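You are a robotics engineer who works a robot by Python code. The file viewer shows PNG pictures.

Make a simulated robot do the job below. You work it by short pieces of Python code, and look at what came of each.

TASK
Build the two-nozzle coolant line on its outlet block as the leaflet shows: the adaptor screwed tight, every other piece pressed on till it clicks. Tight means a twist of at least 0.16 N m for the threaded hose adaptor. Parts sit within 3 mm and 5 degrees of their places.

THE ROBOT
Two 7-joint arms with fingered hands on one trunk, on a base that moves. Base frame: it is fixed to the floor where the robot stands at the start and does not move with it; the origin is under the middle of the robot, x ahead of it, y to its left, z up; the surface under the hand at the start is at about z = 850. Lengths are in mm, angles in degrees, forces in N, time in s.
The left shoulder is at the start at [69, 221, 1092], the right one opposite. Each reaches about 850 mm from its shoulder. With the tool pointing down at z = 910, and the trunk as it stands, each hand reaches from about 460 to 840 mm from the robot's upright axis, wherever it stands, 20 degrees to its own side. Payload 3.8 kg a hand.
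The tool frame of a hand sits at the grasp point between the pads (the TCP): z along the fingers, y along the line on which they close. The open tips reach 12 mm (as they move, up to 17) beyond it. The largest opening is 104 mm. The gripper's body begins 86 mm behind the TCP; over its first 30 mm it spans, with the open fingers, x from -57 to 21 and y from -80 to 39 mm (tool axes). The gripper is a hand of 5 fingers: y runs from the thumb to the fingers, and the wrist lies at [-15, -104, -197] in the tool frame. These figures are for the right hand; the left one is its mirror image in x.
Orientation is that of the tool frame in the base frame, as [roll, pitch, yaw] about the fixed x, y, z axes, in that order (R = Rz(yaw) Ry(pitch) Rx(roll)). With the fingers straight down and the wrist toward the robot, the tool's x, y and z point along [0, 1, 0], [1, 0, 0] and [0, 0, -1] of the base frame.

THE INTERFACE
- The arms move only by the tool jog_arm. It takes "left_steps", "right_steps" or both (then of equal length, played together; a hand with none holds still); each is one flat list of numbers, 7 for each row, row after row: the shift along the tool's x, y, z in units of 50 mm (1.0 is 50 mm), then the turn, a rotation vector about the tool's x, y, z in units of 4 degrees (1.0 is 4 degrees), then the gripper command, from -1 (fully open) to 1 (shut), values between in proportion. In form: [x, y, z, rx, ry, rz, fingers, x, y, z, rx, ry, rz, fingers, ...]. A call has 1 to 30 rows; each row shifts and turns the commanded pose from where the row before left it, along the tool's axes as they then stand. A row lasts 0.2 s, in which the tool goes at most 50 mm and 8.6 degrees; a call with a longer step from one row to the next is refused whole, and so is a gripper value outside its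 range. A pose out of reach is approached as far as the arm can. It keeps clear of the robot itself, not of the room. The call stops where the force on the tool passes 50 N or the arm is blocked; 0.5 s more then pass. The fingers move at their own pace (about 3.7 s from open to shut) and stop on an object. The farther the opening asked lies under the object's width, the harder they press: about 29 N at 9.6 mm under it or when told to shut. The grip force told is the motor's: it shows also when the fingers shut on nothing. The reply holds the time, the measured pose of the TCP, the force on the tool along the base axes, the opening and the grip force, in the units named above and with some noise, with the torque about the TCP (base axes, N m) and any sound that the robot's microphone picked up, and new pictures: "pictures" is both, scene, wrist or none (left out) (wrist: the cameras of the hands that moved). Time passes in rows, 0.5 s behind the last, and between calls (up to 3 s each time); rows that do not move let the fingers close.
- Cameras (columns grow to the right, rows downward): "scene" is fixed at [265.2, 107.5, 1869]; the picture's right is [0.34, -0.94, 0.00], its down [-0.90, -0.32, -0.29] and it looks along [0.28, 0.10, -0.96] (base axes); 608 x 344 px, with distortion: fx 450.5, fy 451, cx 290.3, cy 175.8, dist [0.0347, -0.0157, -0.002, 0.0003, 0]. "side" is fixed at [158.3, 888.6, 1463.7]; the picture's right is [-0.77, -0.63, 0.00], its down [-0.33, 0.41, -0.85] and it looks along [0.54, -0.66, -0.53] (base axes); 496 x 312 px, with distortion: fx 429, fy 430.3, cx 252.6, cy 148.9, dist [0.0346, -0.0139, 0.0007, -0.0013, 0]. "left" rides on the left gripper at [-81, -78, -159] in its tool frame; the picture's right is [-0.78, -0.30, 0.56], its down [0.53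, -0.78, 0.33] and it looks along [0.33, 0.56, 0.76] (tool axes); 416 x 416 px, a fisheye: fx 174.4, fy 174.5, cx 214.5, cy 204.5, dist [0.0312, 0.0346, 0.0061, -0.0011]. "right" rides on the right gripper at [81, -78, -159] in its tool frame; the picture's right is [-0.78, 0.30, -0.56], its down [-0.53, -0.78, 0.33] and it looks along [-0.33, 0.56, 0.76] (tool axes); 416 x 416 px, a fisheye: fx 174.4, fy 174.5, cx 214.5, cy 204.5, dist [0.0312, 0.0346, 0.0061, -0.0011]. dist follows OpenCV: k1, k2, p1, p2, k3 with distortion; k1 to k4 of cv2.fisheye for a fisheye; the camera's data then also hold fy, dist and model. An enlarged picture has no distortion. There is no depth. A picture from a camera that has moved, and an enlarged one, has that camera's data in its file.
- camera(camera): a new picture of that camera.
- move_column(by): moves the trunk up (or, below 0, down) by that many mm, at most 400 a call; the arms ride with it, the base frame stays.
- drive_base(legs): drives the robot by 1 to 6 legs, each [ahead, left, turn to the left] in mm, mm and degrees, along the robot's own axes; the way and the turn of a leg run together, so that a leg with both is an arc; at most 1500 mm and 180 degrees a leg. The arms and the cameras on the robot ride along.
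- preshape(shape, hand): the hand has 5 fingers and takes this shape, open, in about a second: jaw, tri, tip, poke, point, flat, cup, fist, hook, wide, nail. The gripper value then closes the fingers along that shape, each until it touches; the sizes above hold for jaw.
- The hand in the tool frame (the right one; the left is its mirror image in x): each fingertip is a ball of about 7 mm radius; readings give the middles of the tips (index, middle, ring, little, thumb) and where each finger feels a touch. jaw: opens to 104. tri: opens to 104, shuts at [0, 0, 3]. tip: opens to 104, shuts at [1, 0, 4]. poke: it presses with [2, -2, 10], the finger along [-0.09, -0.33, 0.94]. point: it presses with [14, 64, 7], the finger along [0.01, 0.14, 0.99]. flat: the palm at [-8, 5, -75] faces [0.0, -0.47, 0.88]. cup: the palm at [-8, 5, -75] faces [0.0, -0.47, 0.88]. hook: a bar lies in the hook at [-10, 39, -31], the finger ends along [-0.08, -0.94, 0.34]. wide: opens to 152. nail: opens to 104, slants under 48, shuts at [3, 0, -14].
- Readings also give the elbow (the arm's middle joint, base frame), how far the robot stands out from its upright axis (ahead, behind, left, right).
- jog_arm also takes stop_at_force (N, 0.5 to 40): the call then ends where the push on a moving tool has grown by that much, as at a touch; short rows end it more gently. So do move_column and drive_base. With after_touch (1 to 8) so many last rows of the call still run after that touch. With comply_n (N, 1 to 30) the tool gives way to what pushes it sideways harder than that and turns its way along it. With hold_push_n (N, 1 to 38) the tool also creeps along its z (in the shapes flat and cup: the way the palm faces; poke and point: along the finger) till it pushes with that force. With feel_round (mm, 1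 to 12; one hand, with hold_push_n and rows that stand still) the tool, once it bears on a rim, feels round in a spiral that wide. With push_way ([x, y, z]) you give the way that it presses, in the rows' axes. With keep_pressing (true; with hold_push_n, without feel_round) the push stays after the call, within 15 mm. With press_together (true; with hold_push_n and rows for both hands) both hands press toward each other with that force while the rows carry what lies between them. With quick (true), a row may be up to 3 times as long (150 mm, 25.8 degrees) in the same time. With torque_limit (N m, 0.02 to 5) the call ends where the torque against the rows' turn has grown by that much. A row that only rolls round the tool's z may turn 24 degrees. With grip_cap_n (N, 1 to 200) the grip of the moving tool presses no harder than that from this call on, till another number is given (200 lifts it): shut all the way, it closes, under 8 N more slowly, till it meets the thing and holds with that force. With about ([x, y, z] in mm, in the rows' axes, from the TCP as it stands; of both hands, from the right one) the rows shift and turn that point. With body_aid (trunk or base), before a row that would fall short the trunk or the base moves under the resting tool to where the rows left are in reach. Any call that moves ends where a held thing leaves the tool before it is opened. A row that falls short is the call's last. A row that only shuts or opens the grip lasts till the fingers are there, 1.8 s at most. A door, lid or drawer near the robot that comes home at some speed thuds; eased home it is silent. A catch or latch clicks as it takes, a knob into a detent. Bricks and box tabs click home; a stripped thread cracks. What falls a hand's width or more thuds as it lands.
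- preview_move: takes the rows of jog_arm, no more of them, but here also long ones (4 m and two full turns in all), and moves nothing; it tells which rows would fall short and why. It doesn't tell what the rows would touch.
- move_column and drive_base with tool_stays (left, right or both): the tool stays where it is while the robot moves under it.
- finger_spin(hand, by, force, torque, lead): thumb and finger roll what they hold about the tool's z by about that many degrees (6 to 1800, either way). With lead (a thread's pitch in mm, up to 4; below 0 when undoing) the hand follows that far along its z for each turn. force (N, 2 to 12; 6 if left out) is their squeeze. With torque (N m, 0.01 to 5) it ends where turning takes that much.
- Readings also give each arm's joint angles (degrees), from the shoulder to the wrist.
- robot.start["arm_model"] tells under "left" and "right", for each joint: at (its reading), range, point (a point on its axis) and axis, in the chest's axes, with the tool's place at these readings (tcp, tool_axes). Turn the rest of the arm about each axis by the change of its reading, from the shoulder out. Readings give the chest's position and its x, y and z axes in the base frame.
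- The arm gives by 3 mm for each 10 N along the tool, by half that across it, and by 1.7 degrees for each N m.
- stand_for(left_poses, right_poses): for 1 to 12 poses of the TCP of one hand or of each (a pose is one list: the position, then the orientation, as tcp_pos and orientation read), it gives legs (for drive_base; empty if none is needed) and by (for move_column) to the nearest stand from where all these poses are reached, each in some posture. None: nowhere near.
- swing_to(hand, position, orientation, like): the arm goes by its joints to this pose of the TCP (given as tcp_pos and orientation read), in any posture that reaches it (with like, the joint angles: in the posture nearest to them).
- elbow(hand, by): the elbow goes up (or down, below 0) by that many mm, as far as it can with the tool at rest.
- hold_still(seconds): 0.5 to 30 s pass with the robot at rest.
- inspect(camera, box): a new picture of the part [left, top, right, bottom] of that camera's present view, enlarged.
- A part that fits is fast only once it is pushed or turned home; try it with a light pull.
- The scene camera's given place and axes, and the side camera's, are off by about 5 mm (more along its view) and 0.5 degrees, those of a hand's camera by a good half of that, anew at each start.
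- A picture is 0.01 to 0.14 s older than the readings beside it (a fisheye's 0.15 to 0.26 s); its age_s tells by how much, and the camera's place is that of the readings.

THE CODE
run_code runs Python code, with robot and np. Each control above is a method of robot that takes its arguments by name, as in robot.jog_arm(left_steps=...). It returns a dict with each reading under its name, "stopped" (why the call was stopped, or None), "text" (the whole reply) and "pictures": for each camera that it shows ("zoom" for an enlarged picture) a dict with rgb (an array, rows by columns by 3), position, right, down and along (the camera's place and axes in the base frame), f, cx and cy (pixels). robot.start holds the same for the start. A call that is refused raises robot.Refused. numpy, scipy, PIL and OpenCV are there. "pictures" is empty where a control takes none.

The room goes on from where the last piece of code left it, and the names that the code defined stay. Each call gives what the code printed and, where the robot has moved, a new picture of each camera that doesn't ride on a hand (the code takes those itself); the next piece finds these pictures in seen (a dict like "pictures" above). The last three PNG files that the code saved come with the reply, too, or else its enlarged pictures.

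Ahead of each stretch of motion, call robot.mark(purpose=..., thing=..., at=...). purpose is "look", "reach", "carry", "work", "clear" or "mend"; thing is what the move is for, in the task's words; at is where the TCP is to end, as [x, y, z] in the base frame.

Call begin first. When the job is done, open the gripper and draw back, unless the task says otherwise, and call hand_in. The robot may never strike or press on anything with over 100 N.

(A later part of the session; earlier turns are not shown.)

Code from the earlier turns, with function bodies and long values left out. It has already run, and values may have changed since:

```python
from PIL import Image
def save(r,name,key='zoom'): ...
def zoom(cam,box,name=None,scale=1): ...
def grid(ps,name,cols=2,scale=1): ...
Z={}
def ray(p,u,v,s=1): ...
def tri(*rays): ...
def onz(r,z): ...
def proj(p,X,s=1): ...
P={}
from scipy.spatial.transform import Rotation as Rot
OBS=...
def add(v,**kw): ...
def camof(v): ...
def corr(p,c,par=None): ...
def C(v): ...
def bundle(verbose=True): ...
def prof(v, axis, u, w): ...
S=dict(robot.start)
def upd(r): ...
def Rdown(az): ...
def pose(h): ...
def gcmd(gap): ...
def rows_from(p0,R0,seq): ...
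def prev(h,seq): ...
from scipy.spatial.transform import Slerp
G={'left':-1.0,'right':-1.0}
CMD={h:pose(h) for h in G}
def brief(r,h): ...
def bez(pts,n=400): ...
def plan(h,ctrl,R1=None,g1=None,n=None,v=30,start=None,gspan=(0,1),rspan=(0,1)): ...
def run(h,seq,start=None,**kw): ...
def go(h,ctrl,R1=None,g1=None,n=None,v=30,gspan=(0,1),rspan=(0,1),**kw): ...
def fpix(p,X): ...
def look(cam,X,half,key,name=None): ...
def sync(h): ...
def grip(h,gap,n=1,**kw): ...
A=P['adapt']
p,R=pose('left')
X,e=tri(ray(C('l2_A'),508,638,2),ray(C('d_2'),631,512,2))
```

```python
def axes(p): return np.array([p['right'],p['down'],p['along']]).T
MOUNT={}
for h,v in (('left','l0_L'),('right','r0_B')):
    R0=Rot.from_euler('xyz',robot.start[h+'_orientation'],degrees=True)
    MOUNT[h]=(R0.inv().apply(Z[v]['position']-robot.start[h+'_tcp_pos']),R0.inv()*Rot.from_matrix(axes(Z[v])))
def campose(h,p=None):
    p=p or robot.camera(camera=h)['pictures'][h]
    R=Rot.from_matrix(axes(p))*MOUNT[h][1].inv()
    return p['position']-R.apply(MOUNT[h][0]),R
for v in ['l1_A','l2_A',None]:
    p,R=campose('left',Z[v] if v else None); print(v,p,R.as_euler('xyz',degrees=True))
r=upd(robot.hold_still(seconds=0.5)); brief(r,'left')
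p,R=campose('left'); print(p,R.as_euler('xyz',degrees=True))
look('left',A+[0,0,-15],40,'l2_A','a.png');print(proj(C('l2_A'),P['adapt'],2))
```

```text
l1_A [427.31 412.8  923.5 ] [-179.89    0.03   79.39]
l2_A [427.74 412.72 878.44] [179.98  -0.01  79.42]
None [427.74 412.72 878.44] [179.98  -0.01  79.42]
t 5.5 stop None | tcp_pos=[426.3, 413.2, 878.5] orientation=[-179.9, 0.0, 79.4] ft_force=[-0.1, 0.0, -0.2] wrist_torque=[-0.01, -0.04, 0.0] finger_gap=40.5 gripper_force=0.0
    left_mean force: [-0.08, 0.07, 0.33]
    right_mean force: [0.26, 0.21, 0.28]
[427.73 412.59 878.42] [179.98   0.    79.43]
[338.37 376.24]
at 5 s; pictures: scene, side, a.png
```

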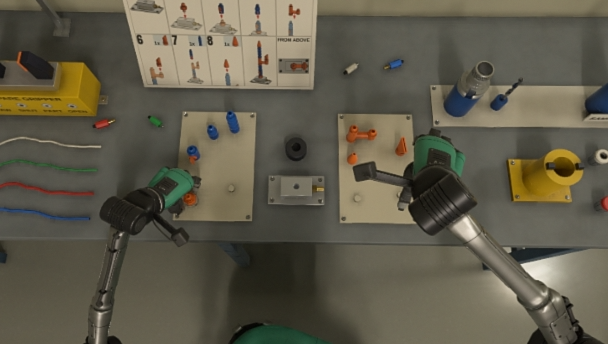

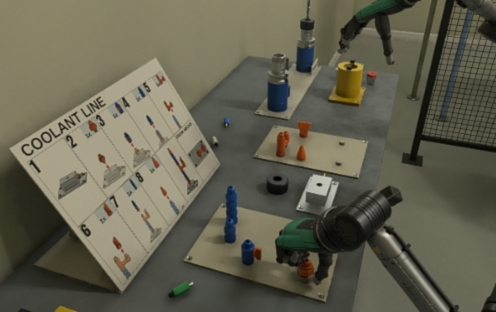

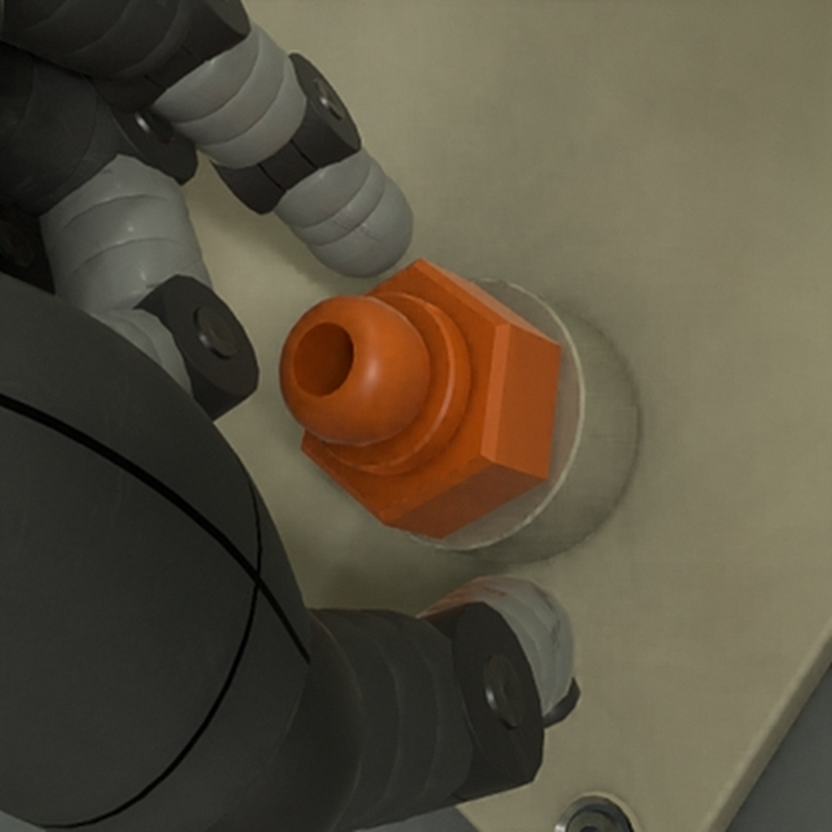

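```python
OBS=[o for o in OBS if not o[1].startswith('l1')]
def marks(key,name,names=None):
    im=Image.fromarray(Z[key]['rgb']); im=np.array(im.resize((im.width*2,im.height*2),Image.LANCZOS))
    for n,X in P.items():
        if names and n not in names: continue
        if (X-Z[key]['position'])@Z[key]['along']<=0: continue
        u,v=proj(C(key),X,2)
        if 0<u<im.shape[1] and 0<v<im.shape[0]: print(key,n,round(u,1),round(v,1))
    Image.fromarray(im).save(name)
look('left',P['hole']+[-10,20,-10],42,'l2_B');marks('l2_B','a.png')
look('left',(P['Lpeg']+P['Lscr_FR'])/2,50,'l2_C');marks('l2_C','b.png')
look('left',P['Lscr_FL'],35,'l2_D');marks('l2_D','c.png')
```

```text
l2_B hole 374.9 383.3
l2_B blk_FL 390.3 514.2
l2_B blk_BL 202.4 528.7
l2_B blk_BR 363.1 269.6
l2_B blk_FR 575.9 215.7
l2_B bscr_BL 173.6 699.2
l2_B bscr_FL 375.2 710.4
l2_B bscr_FR 648.0 273.9
l2_B Rscr_BL 41.5 289.7
l2_B Rcor_BL 14.0 321.1
l2_B bscr_BR 408.3 321.2
l2_C bscr_BL 292.9 121.2
l2_C bscr_FL 535.8 134.7
l2_C Lscr_FR 604.2 430.5
l2_C Lpeg 139.3 513.4
l2_D Lscr_FL 398.6 375.8
l2_D Lcor_FL 427.6 496.5
at 5 s; pictures: a.png, b.png, c.png
```

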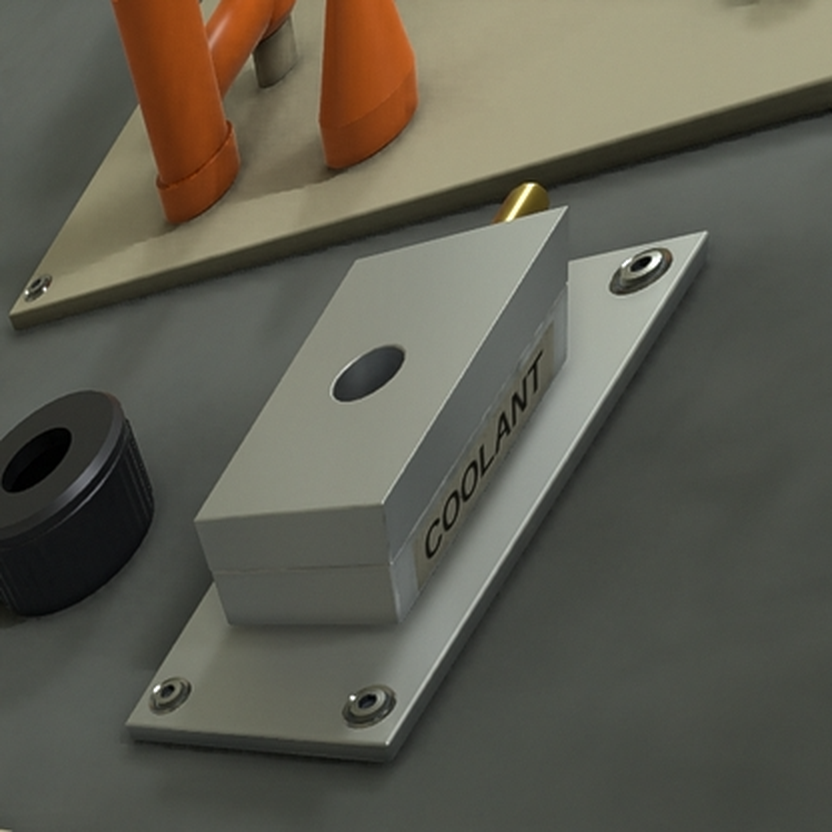

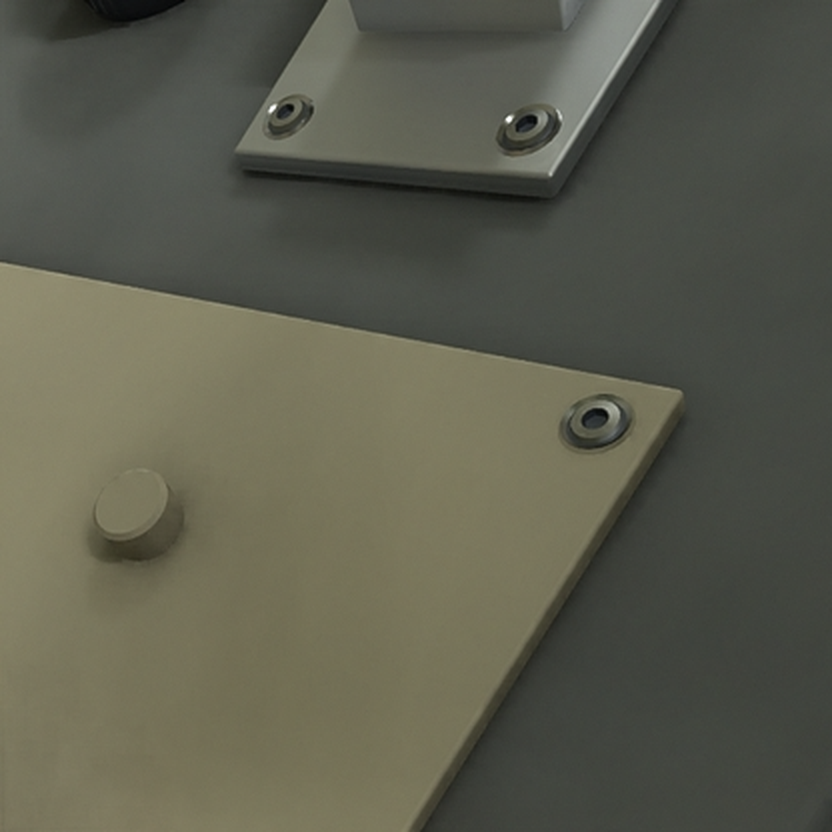

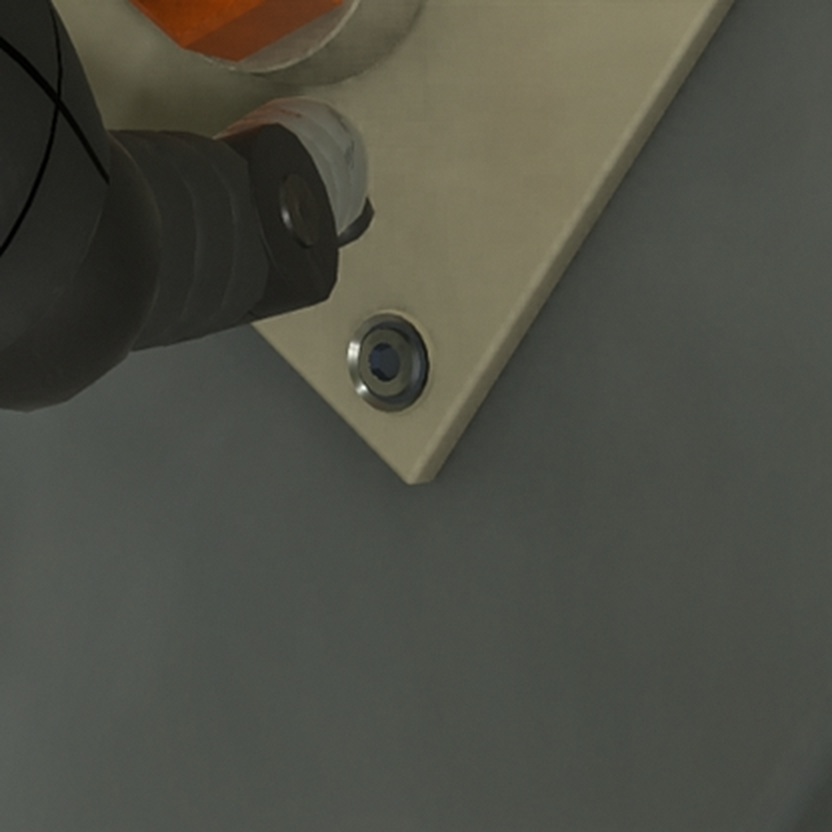

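```python
add('l2_A',adapt=(324,359))
add('l2_B',hole=(368,373),blk_FL=(383,504),blk_BL=(195,520),blk_BR=(358,260),blk_FR=(568,206),bscr_BL=(167,691),bscr_FL=(368,701),bscr_FR=(641,264),Rscr_BL=(37,283))
add('l2_C',Lscr_FR=(596,418),Lpeg=(131,503),bscr_FL=(528,123),bscr_BL=(286,111))
add('l2_D',Lscr_FL=(384,361))
bundle(['adapt','hole','valve','short','long','Lcor_FL','Lscr_FL'])
p,R=campose('left',Z['l2_A']); print(p,R.inv().apply(P['adapt']-p))
print(MOUNT['left'][0],MOUNT['right'][0])
for t in S['left_fingertips'][::4]: print(t,proj(C('l2_A'),p+R.apply(t),2))
```

```text
scene [ 0.01  1.05  4.79  0.27 -0.16 -0.27] [1.85 1.71 1.95 0.09 0.1  0.09]
side [ 2.11  0.55  4.63 -0.01 -0.19  0.08] [1.71 1.42 2.05 0.05 0.1  0.08]
left [ 0.9  -0.7  -0.25  0.12 -0.08 -0.16] [1.13 1.15 1.54 0.07 0.08 0.09]
right [ 1.09 -1.22 -0.67 -0.26  0.1   0.27] [1.17 1.19 1.55 0.11 0.1  0.1 ]
Lcor_FL [372.25 432.67 853.21] [1.3  1.22 1.7 ]
Lscr_FL [383.35 427.59 856.14] [1.29 1.2  1.68]
adapt [427.59 410.12 896.37] [1.28 1.18 1.63]
hole [534.91 193.01 884.31] [1.33 1.14 1.63]
long [627.08 384.15 944.94] [1.37 1.24 1.61]
short [595.02 425.56 904.72] [1.37 1.26 1.65]
valve [531.3  446.36 904.86] [1.33 1.24 1.66]
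rms 0.5410714014437485
 big ('short', 'l0_L', 152, 257) [ 0.05 -2.85]
 big ('tee2', 'l0_B', 189, 326) [-2.87  0.48]
[427.73 412.59 878.42] [ -2.46   0.32 -17.95]
[ -81.3  -78.6 -159.7] [  80.81  -78.16 -158.46]
[0.2, 27.6, 3.0] [350.34 217.39]
[0.4, -27.6, 2.3] [491.79 644.42]
at 5 s; pictures: none, as the robot has not moved
```

```python
MOUNT['left']=(np.array([-81.,-78,-159]),MOUNT['left'][1]); MOUNT['right']=(np.array([81.,-78,-159]),MOUNT['right'][1])
p,R=CMD['left']; q=p+R.apply([-1.8,0,-1.0])
r=run('left',[(q,R,gcmd(34)),(q,R,gcmd(28)),(q,R,gcmd(18)),(q,R,gcmd(18)),(q,R,gcmd(18))],grip_cap_n=15)
print(S['left_fingertips'],campose('left')[0])
look('left',P['adapt']+[0,0,-15],40,'l3_A','a.png')
look('side',P['adapt']+[0,0,-10],26,'d_3','b.png');
```

```text
t 7.3 stop None | tcp_pos=[426.3, 409.9, 879.9] orientation=[-180.0, 0.0, 79.4] ft_force=[0.4, -0.4, -0.2] wrist_torque=[0.03, 0.01, 0.02] finger_gap=28.3 gripper_force=6.4
    left_mean force: [0.2, 0.59, -0.03]
    left_touch: [[-1.8, 15.3, 3.9], -, -, -, [-1.1, -14.7, 1.3]]
    right_mean force: [-0.22, 0.2, 0.2]
    left joints allow a turn about the tool's z of: [180.0, -70.0]
[[0.2, 19.8, 3.5], [8.8, -4.5, -56.6], [24.9, -6.1, -63.7], [35.4, -7.3, -68.3], [0.0, -19.4, 2.2]] [424.82 409.96 879.05]
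at 7 s; pictures: scene, side, a.png, b.png
```

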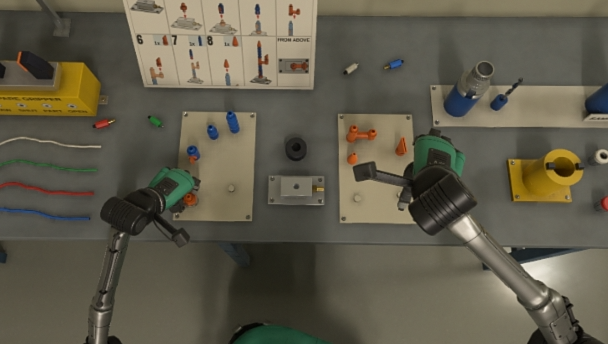

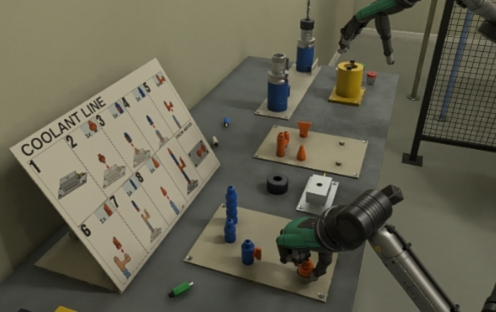

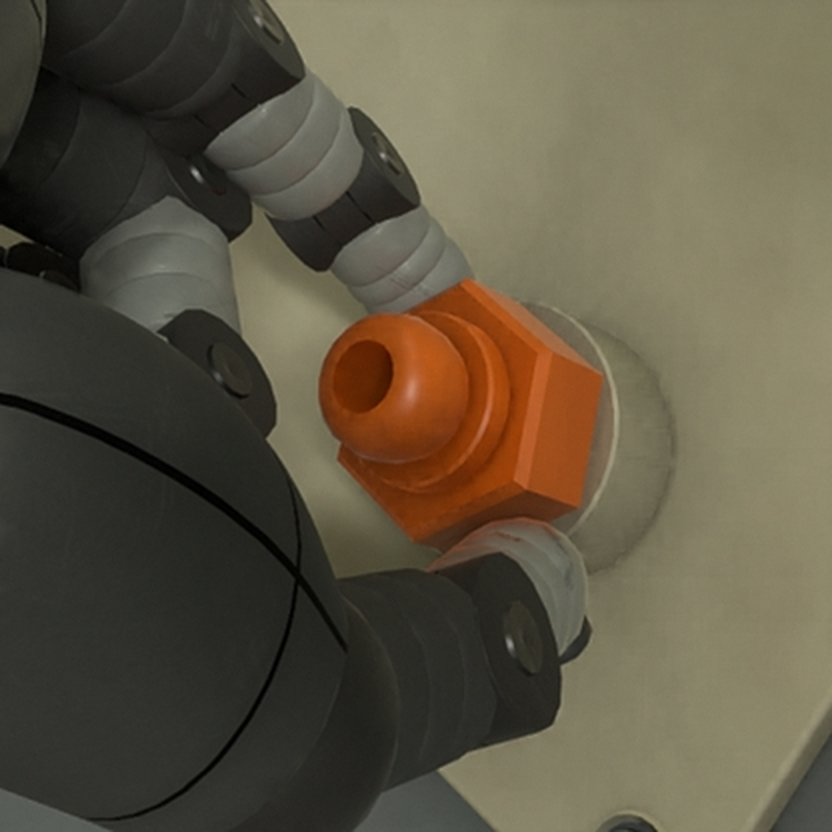

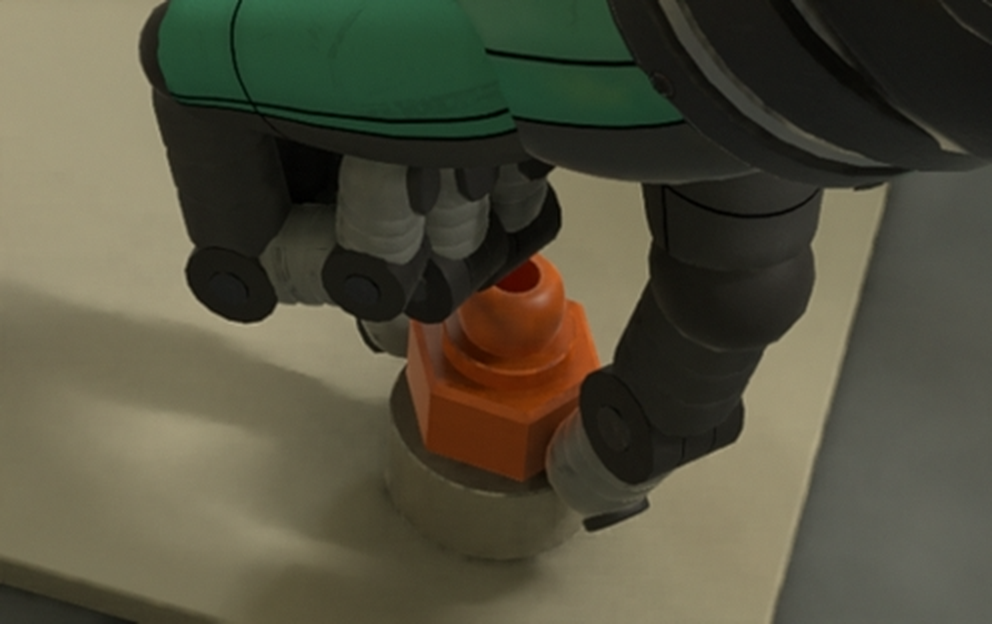

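```python
CMD['left']=(np.array([425.1,409.3,879])+[0.6,0.8,0.25],CMD['left'][1])
def hold(seq,n=2): return seq+[seq[-1]]*n
def carry(h,target,R1,lift,top,v=35,g=None):
    p,R=CMD[h]; t=np.array(target,float)
    g=G[h] if g is None else g
    up=[(p+[0,0,lift*f],R,g) for f in (0.15,0.5,1.0)]
    q=up[-1][0]
    c=bez([q,(q[0],q[1],top),(q[0],q[1],top),(t[0],t[1],top),(t[0],t[1],top),t]); s=np.r_[0,np.cumsum(np.linalg.norm(np.diff(c,axis=0),axis=1))]+np.linspace(0,1e-6,len(c))
    ang=np.degrees((R.inv()*R1).magnitude())
    n=int(max(np.ceil(1.45*s[-1]/v),np.ceil(1.5*ang/7))); sl=Slerp([0,1],Rot.concatenate([R,R1]))
    m0=min(1.0,lift*0.5*n/s[-1])
    seq=[]
    for i in range(1,n+1):
        x=i/n; u=min(1.0,x*x*(3-2*x)+m0*x*(1-x)**2)
        seq.append((np.array([np.interp(u*s[-1],s,c[:,k]) for k in range(3)]),sl(u),g))
    return up+seq
H=P['hole']
robot.mark(purpose='carry',thing='threaded hose adaptor',at=[H[0],H[1],905])
p,R=CMD['left']; g=gcmd(12)
seq=[(p,R,g)]+hold(carry('left',(H[0],H[1],918),R,18,945,g=g)); print(len(seq))
r=run('left',seq)
print(S['left_fingertips'],campose('left')[0])
look('left',H+[0,0,5],62,'l4_A');marks('l4_A','a.png')
look('side',H+[0,0,15],26,'d_4','b.png');look('right',H+[0,0,15],30,'r0_4','c.png');
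```

```text
18
t 10.3 stop stopped in row 13 (left hand): the held thing left the tool; the commanded pose is now the measured one | tcp_pos=[518.5, 223.3, 939.0] orientation=[-179.7, 0.0, 79.5] ft_force=[0.5, 0.7, -0.1] wrist_torque=[-0.01, -0.01, 0.0] finger_gap=15.6 gripper_force=5.8
    left joints allow a turn about the tool's z of: [190.0, -140.0]
    stopped in row 13 (left hand): the held thing left the tool; the commanded pose is now the measured one
[[-0.9, 12.8, 3.3], [8.3, -4.4, -48.1], [24.9, -7.5, -56.0], [36.4, -7.9, -63.6], [0.0, -12.4, 2.1]] [519.   222.57 939.71]
l4_A hole 394.4 404.3
l4_A blk_FL 387.8 586.6
l4_A blk_BL 252.8 481.5
l4_A blk_BR 402.8 241.6
l4_A blk_FR 556.9 316.7
l4_A bscr_BL 252.2 560.1
l4_A bscr_FL 402.4 687.3
l4_A bscr_FR 654.3 285.9
l4_A bscr_BR 473.0 207.2
at 10 s; pictures: scene, side, a.png, b.png, c.png
```

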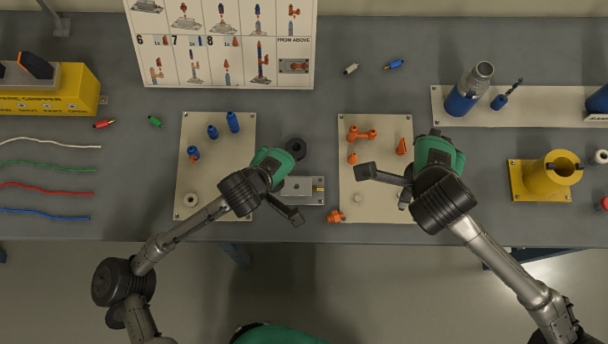

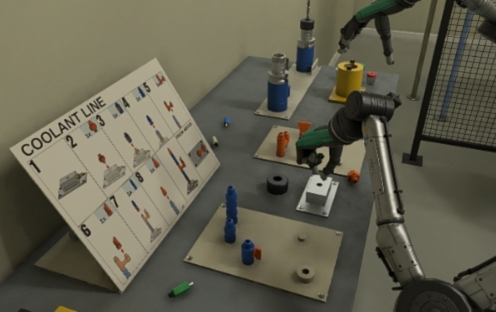

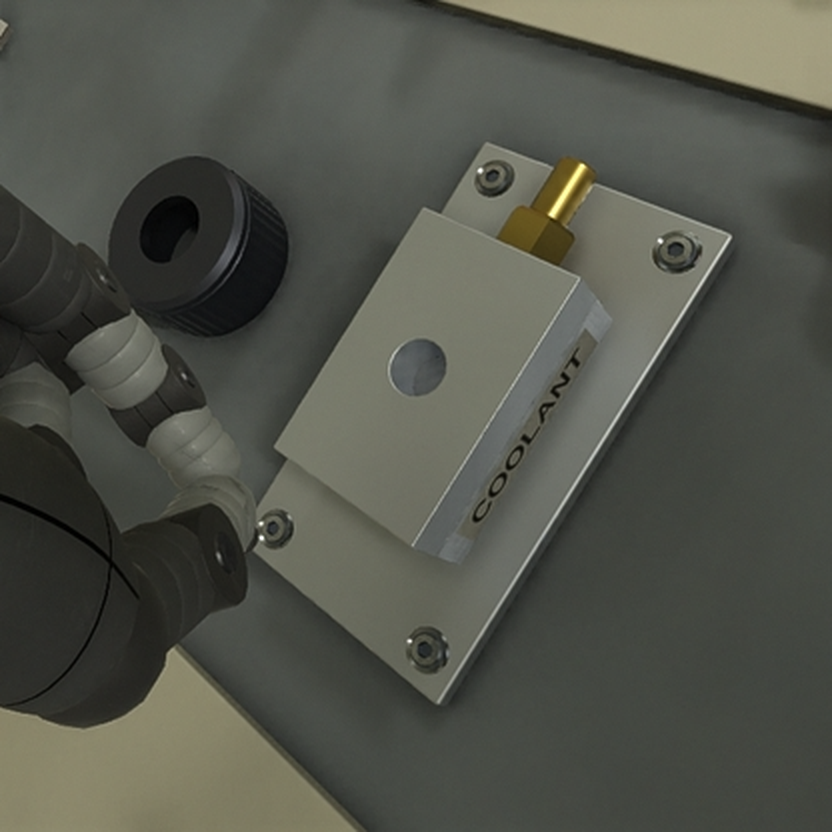

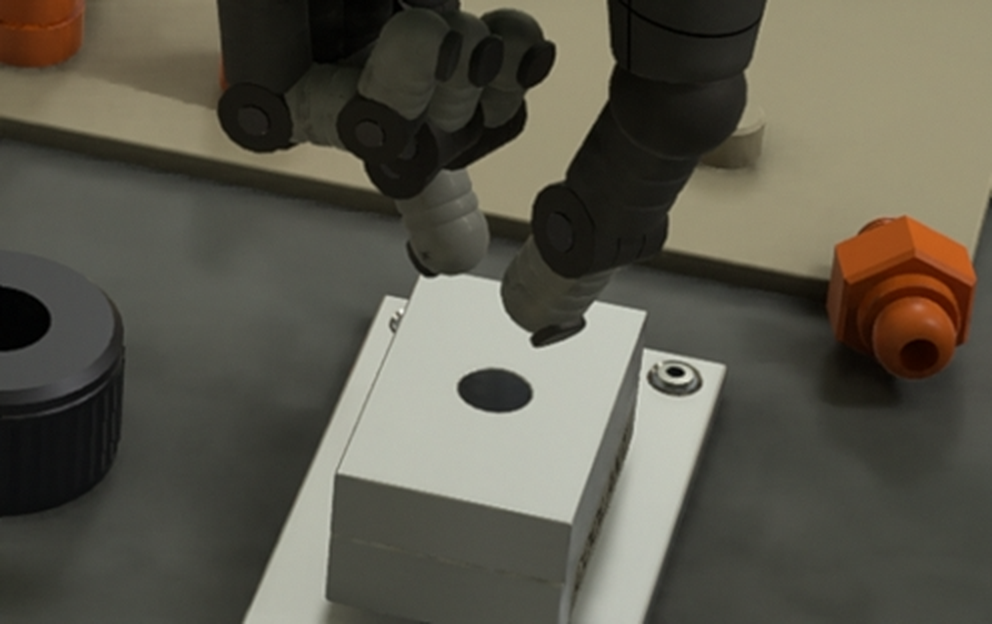

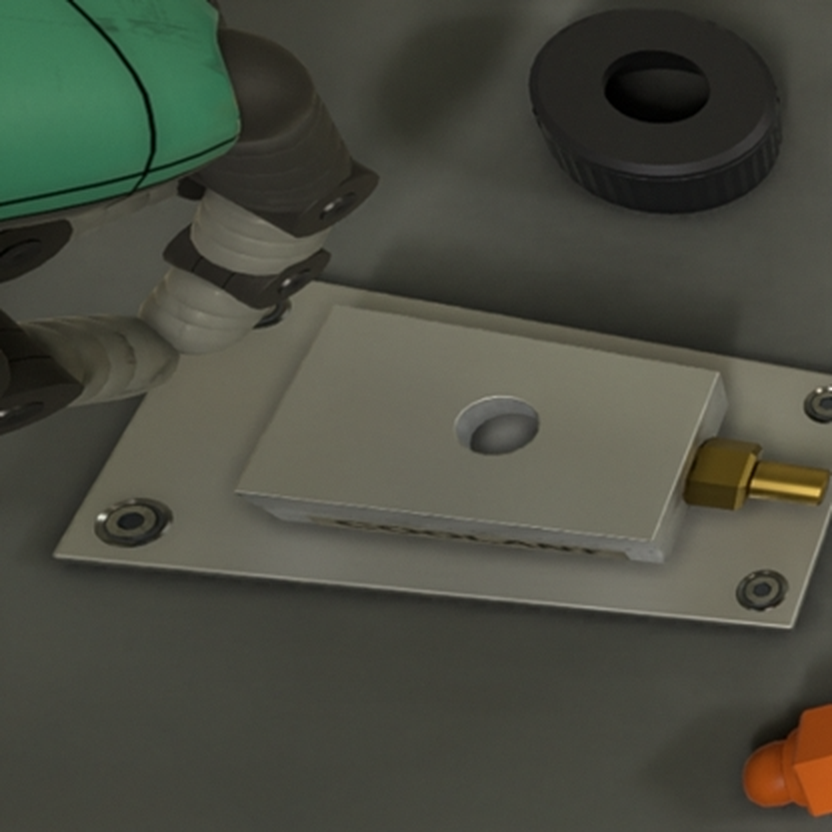

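```python
r=upd(robot.hold_still(seconds=1.0)); brief(r,'left')
X0=onz(ray(corr(seen['scene'],'scene'),335,217),865); print(X0)
look('scene',X0,13,'s_5','a.png');look('side',X0,14,'d_5','b.png');look('right',X0,16,'r0_5');look('left',X0,24,'l5_A')
grid([Z['r0_5'],Z['l5_A']],'c.png',2,2)
```

```text
t 11.3 stop None | tcp_pos=[518.1, 223.8, 938.9] orientation=[-179.8, 0.0, 79.4] ft_force=[0.5, 0.0, 0.6] wrist_torque=[0.0, 0.0, -0.01] finger_gap=10.5 gripper_force=0.1
    left_mean force: [-0.42, 0.28, 0.05]
    right_mean force: [0.11, -0.17, -0.09]
[502.19  87.73 865.  ]
at 11 s; pictures: scene, side, a.png, b.png, c.png
```

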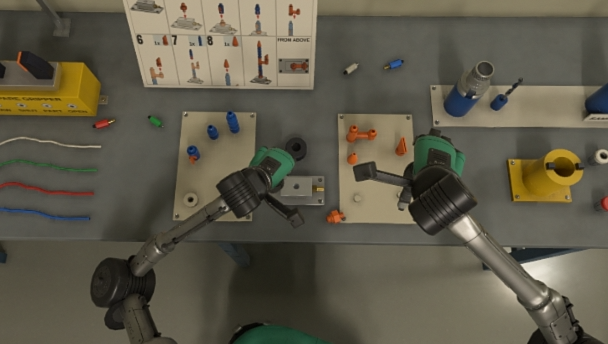

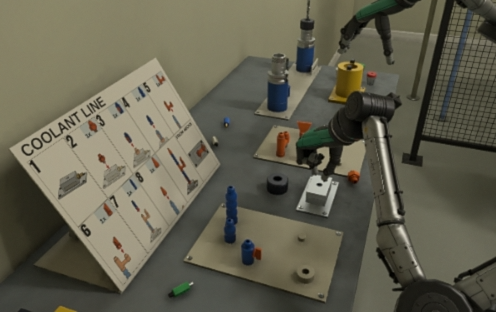

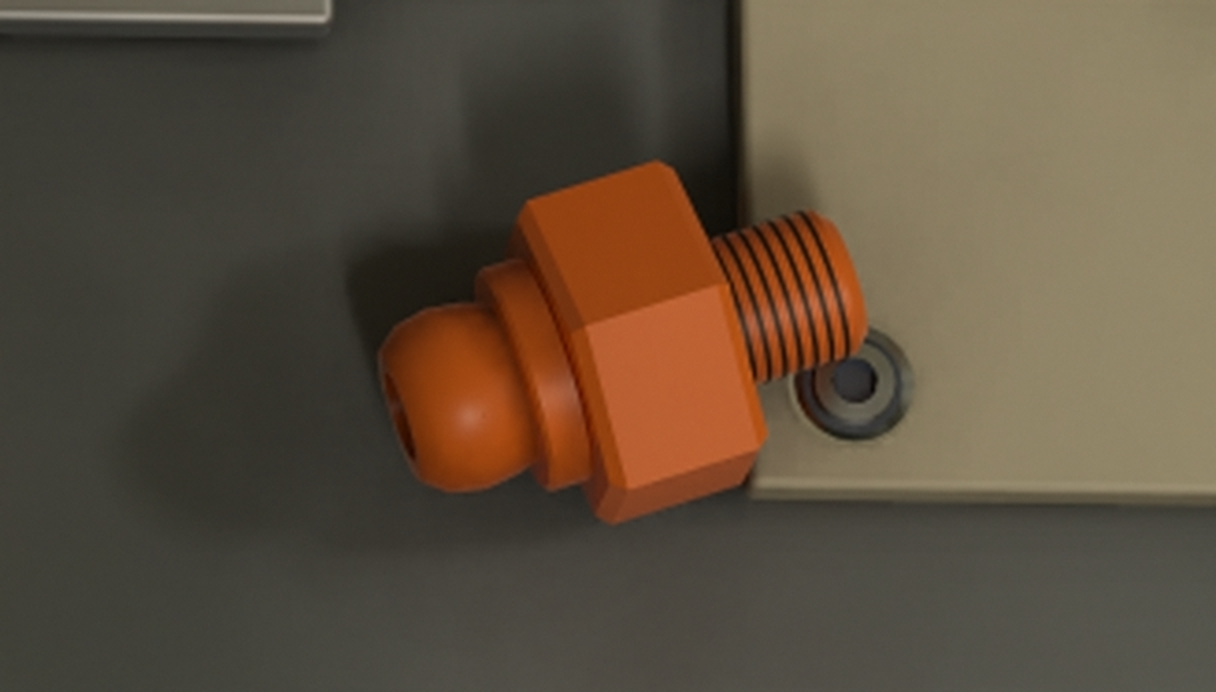

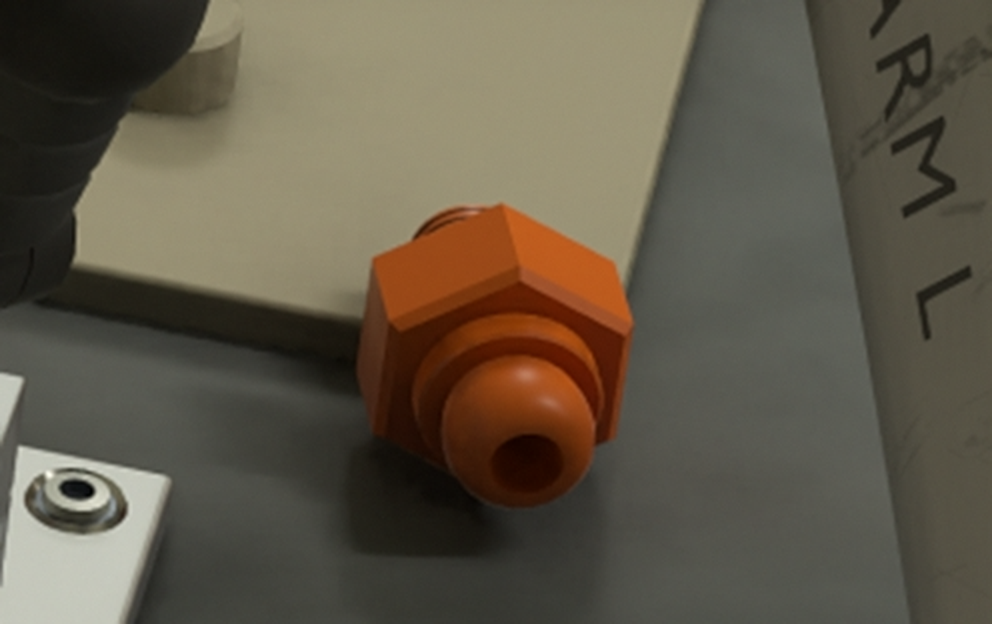

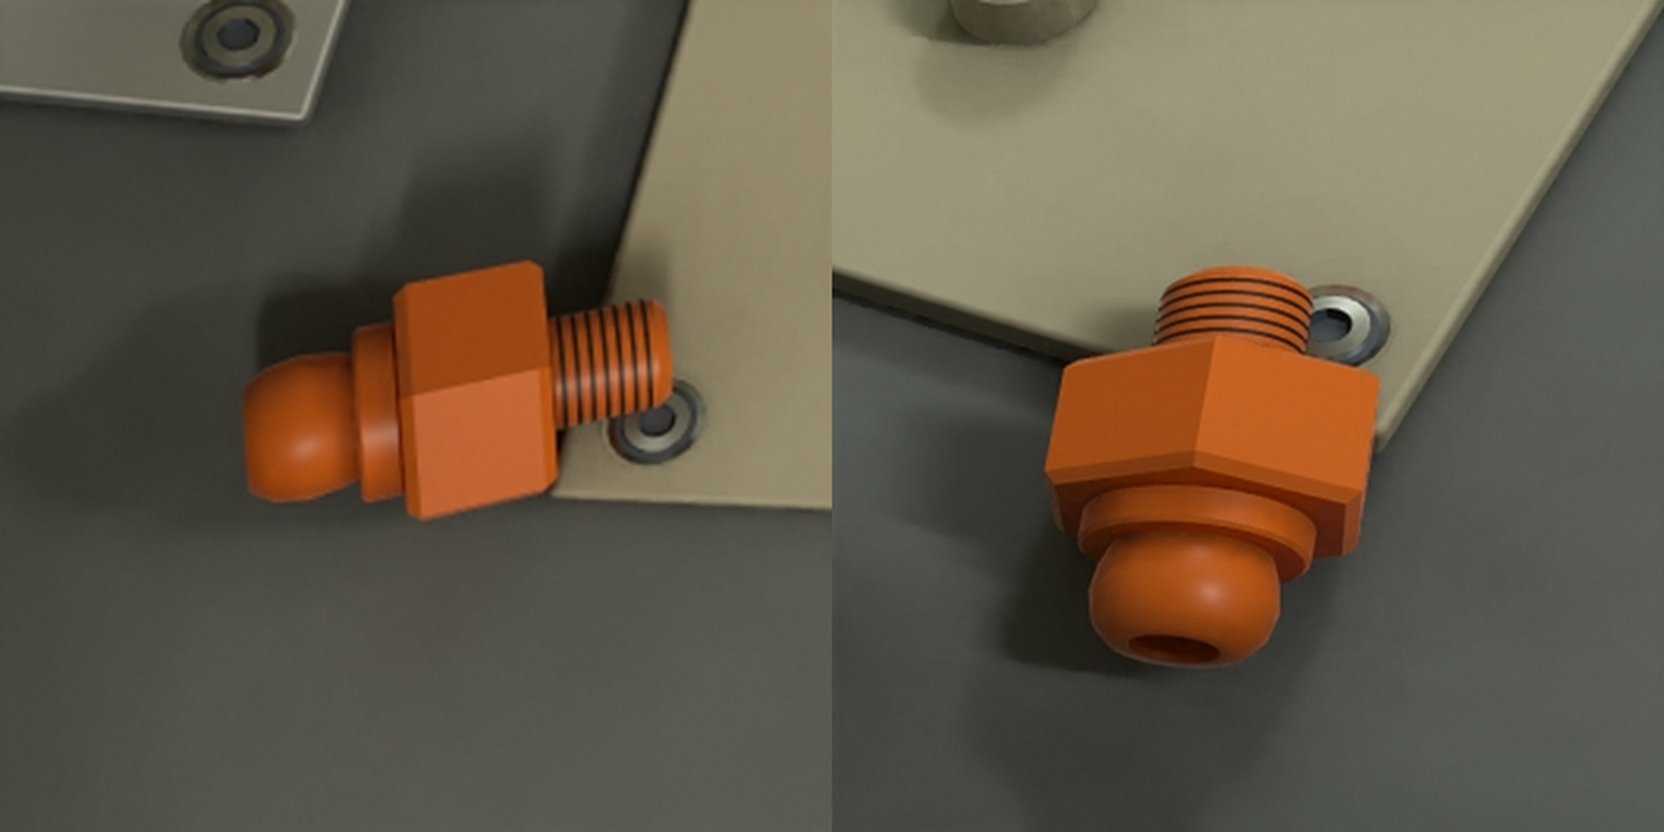

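```python
pts={'top_ball':[('s_5',589,325),('d_5',521,266),('r0_5',411,396),('l5_A',1196-832,452)],
'top_thr':[('s_5',719,286),('d_5',503,204),('r0_5',540,368),('l5_A',1215-832,338)],
'far_ball':[('s_5',528,200),('d_5',392,318),('r0_5',406,284),('l5_A',1046-832,469)],
'far_thr':[('s_5',656,161),('d_5',373,259),('r0_5',528,261),('l5_A',1064-832,366)],
'near_ball':[('s_5',627,486),('d_5',633,320),('r0_5',421,520),('l5_A',1364-832,488)],
'near_thr':[('s_5',759,447),('d_5',615,260),('r0_5',547,491),('l5_A',1380-832,378)],
'bore':[('s_5',400,414),('d_5',527,463),('l5_A',1175-832,649)]}
Q={}
for k,o in pts.items():
    X,e=tri(*[ray(C(v),a,b,2) for v,a,b in o if v[0]!='l']); Q[k]=X; print(k,X,e,proj(C('l5_A'),X,2)-o[-1][1:])
print(proj(C('l5_A'),P['Rscr_FL'],2)-[1329-832,324],proj(C('r0_5'),P['Rscr_FL'],2)-[657,417],proj(C('s_5'),P['Rscr_FL'],2)-[854,380])
ax=sum(Q[k+'_ball']-Q[k+'_thr'] for k in('top','far','near'))/3; print(ax,np.degrees(np.arctan2(ax[1],ax[0])))
cen=(Q['far_ball']+Q['far_thr']+Q['near_ball']+Q['near_thr']-Q['top_ball']-Q['top_thr'])/2; print(cen, Q['bore']-cen)
for u,v in [(852,275),(837,278),(820,283),(743,305)]: X=onz(ray(C('s_5'),u,v,2),cen[2]+6); print((X-cen)@ax/np.linalg.norm(ax))
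print(P['Rcor_BL'],P['Rscr_FL'])
```

```text
top_ball [500.17  91.39 876.18] [0.26, 0.06, 0.22] [  3.03 -17.96]
top_thr [507.3   82.04 876.01] [0.03, 0.05, 0.04] [  4.56 -13.23]
far_ball [510.44  99.33 869.13] [0.1, 0.13, 0.03] [  2.73 -14.95]
far_thr [517.53  90.17 868.66] [0.07, 0.0, 0.07] [  4.58 -11.86]
near_ball [489.84  83.57 869.35] [0.25, 0.21, 0.44] [  0.83 -15.23]
near_thr [496.89  74.17 868.95] [0.25, 0.13, 0.37] [  4.88 -15.44]
bore [491.02 103.61 861.35] [0.08, 0.08] [  0.16 -16.66]
[  0.06 -11.1 ] [-2.9   1.74] [-3.18  0.22]
[-7.09  9.3   0.35] 127.31924666655338
[503.62  86.9  861.95] [-12.6   16.71  -0.6 ]
-18.362276154606786
-17.065094090862225
-15.549542152705564
-8.708066820145044
[751.99 162.06 854.1 ] [508.27  68.39 856.15]
at 11 s; pictures: none, as the robot has not moved
```

```python
p2=np.array([426.6,412.4,878.6]);R2=Rdown(-10.7)
for uv in [(178,285),(318,327),(185,322),(325,357)]:
    o,d=ray(C('d_2'),*uv,2); o=R2.inv().apply(o-p2); d=R2.inv().apply(d)
    print(uv,[ (o+d*(x-o[0])/d[0]).round(0) for x in (44,50,56)])
AX=np.array([np.cos(np.radians(127.2)),np.sin(np.radians(127.2)),0]); CEN=np.array([503.6,86.9,861.7])
def prevR(h,seq):
    p,R=CMD[h]
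    r=robot.preview_move(**{h+'_steps':rows_from(p,R,[(q,a,0) for q,a in seq])}); print(r['text'].split('\n')[0])
Y=np.array([np.cos(np.radians(37.2)),np.sin(np.radians(37.2)),0])
def rv(a,deg): return Rot.from_rotvec(np.array(a,float)*np.radians(deg))
def pickR(beta,roll): return rv(AX,roll)*rv(Y,-beta)*Rdown(37.2)
UP=rv(Y,90); print(UP.apply(AX))
for h,betas in(('left',(25,35,45)),('right',(25,35,45))):
  for b in betas:
    Rp=pickR(b,12); print(h,b,'wrist',Rp.apply([15 if h=='left' else -15,-104,-197]),'y',Rp.apply([0,1,0]))
    for yaw in ((-120,-90) if h=='left' else (-60,-30)):
        Rq=rv([0,0,1],yaw)*UP*Rp
        print('  ',yaw,Rq.apply([15 if h=='left' else -15,-104,-197]),Rq.apply([0,1,0]),end=' ')
        prevR(h,[(CEN+[0,0,50],Rp),(CEN,Rp),(CEN+[0,0,70],Rp),(H+[0,0,60],Rq),(H+[0,0,10],Rq)])
```

```text
(178, 285) [array([ 44.,  23., -30.]), array([ 50.,  17., -39.]), array([ 56.,  11., -48.])]
(318, 327) [array([ 44.,  -4., -44.]), array([ 50., -10., -53.]), array([ 56., -16., -62.])]
(185, 322) [array([ 44.,  22., -24.]), array([ 50.,  16., -33.]), array([ 56.,  10., -42.])]
(325, 357) [array([ 44.,  -6., -40.]), array([ 50., -12., -48.]), array([ 56., -17., -57.])]
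[-0.  0.  1.]
left 25 wrist [-111.07   37.29  190.06] y [ 0.78  0.59 -0.21]
   -120 [-196.83   41.58   96.85] [ 0.33 -0.94 -0.  ] every row is in reach
   -90 [-191.25  -62.4    96.85] [ 0.76 -0.65  0.  ] every row is in reach
left 35 wrist [-131.47   57.49  171.05] y [ 0.78  0.59 -0.21]
   -120 [-178.47   47.97  125.28] [ 0.33 -0.94  0.  ] every row is in reach
   -90 [-178.55  -47.69  125.28] [ 0.76 -0.65  0.  ] every row is in reach
left 45 wrist [-150.35   74.08  147.5 ] y [ 0.78  0.59 -0.21]
   -120 [-155.74   55.89  149.91] [ 0.33 -0.94 -0.  ] every row is in reach
   -90 [-162.82  -29.46  149.91] [ 0.76 -0.65  0.  ] every row is in reach
right 25 wrist [-92.53  17.22 202.46] y [ 0.78  0.59 -0.21]
   -60 [-136.8  -162.12   69.66] [ 0.98 -0.19  0.  ] right hand would fall short: row 4, 5 (row 4: joint 5 at its end (1 is at the shoulder); short by 4.0 mm and 4.0 degrees; another posture of the arm reaches the last pose; with body_aid the robot looks for a place from which the rows are in reach)
   -30 [ -37.41 -208.8    69.66] [ 0.94  0.33 -0.  ] every row is in reach
right 35 wrist [-113.77   40.08  187.89] y [ 0.78  0.59 -0.21]
   -60 [-134.01 -147.48  100.71] [ 0.98 -0.19  0.  ] every row is in reach
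   -30 [ -42.32 -194.72  100.71] [0.94 0.33 0.  ] every row is in reach
right 45 wrist [-134.01   59.85  168.25] y [ 0.78  0.59 -0.21]
   -60 [-130.25 -127.76  128.69] [ 0.98 -0.19  0.  ] every row is in reach
   -30 [ -48.92 -175.77  128.69] [ 0.94  0.33 -0.  ] every row is in reach
at 11 s; pictures: scene, side
```

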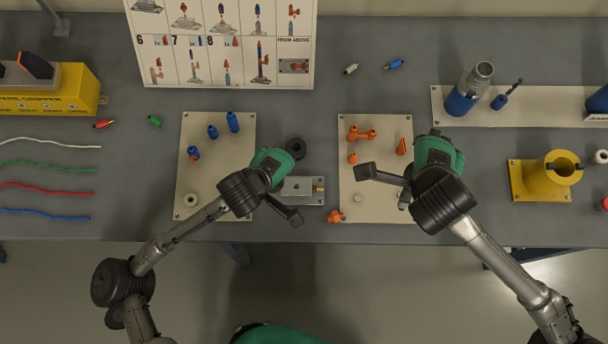

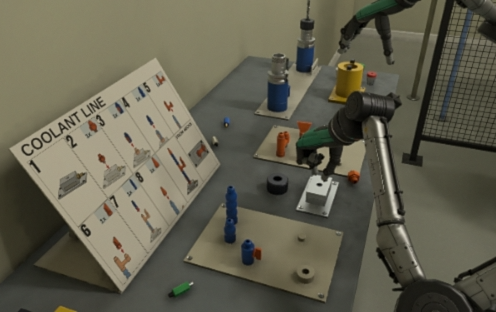

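```python
Rp=pickR(30,12); MID=np.array([0,0,2.9])
T=CEN+[0,0,1.0]+0.5*AX-Rp.apply(MID); print(T)
robot.mark(purpose='mend',thing='threaded hose adaptor',at=T.tolist())
CMD['left']=(np.array([518.5,223.2,939.3]),pose('left')[1])
seq=hold(plan('left',[(T[0],T[1]+20,950),(T[0],T[1],940),T+[0,0,30]],Rp,gcmd(41),gspan=(0,.6),rspan=(0,.9)),3); print(len(seq))
r=run('left',seq)
print(S['left_fingertips'],campose('left')[0],CMD['left'][0],np.degrees((Rp.inv()*pose('left')[1]).as_rotvec()))
look('left',CEN+[0,0,10],50,'l6_A');marks('l6_A','a.png')
look('left',P['Rpeg'],60,'l6_B');marks('l6_B','b.png')
look('right',CEN+[0,0,15],22,'r0_6','c.png');
```

```text
[502.84  88.77 865.16]
18
t 15.0 stop None | tcp_pos=[503.0, 90.4, 894.9] orientation=[-166.3, 29.3, 133.9] ft_force=[0.0, 0.0, -0.4] wrist_torque=[0.05, 0.04, -0.03] finger_gap=38.7 gripper_force=0.1
    left_mean force: [0.05, 0.01, -0.27]
    right_mean force: [0.04, -0.08, -0.44]
    left joints allow a turn about the tool's z of: [260.0, -70.0]
[[-0.2, 27.5, 3.7], [8.0, -4.4, -47.3], [25.1, -6.6, -55.1], [36.4, -7.6, -61.8], [0.0, -29.5, 3.8]] [502.81  90.84 895.6 ] [502.84  88.77 895.16] [-0.02  0.01  0.13]
l6_A blk_FR 85.0 124.7
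l6_A bscr_FR 232.0 200.3
l6_A Rpeg 692.0 152.9
l6_A Rscr_FL 527.2 417.4
l6_B bscr_FR 10.9 449.9
l6_B Rpeg 379.8 411.9
l6_B Rscr_FL 247.6 624.0
l6_B bscr_BR 19.5 252.1
at 15 s; pictures: scene, side, a.png, b.png, c.png
```

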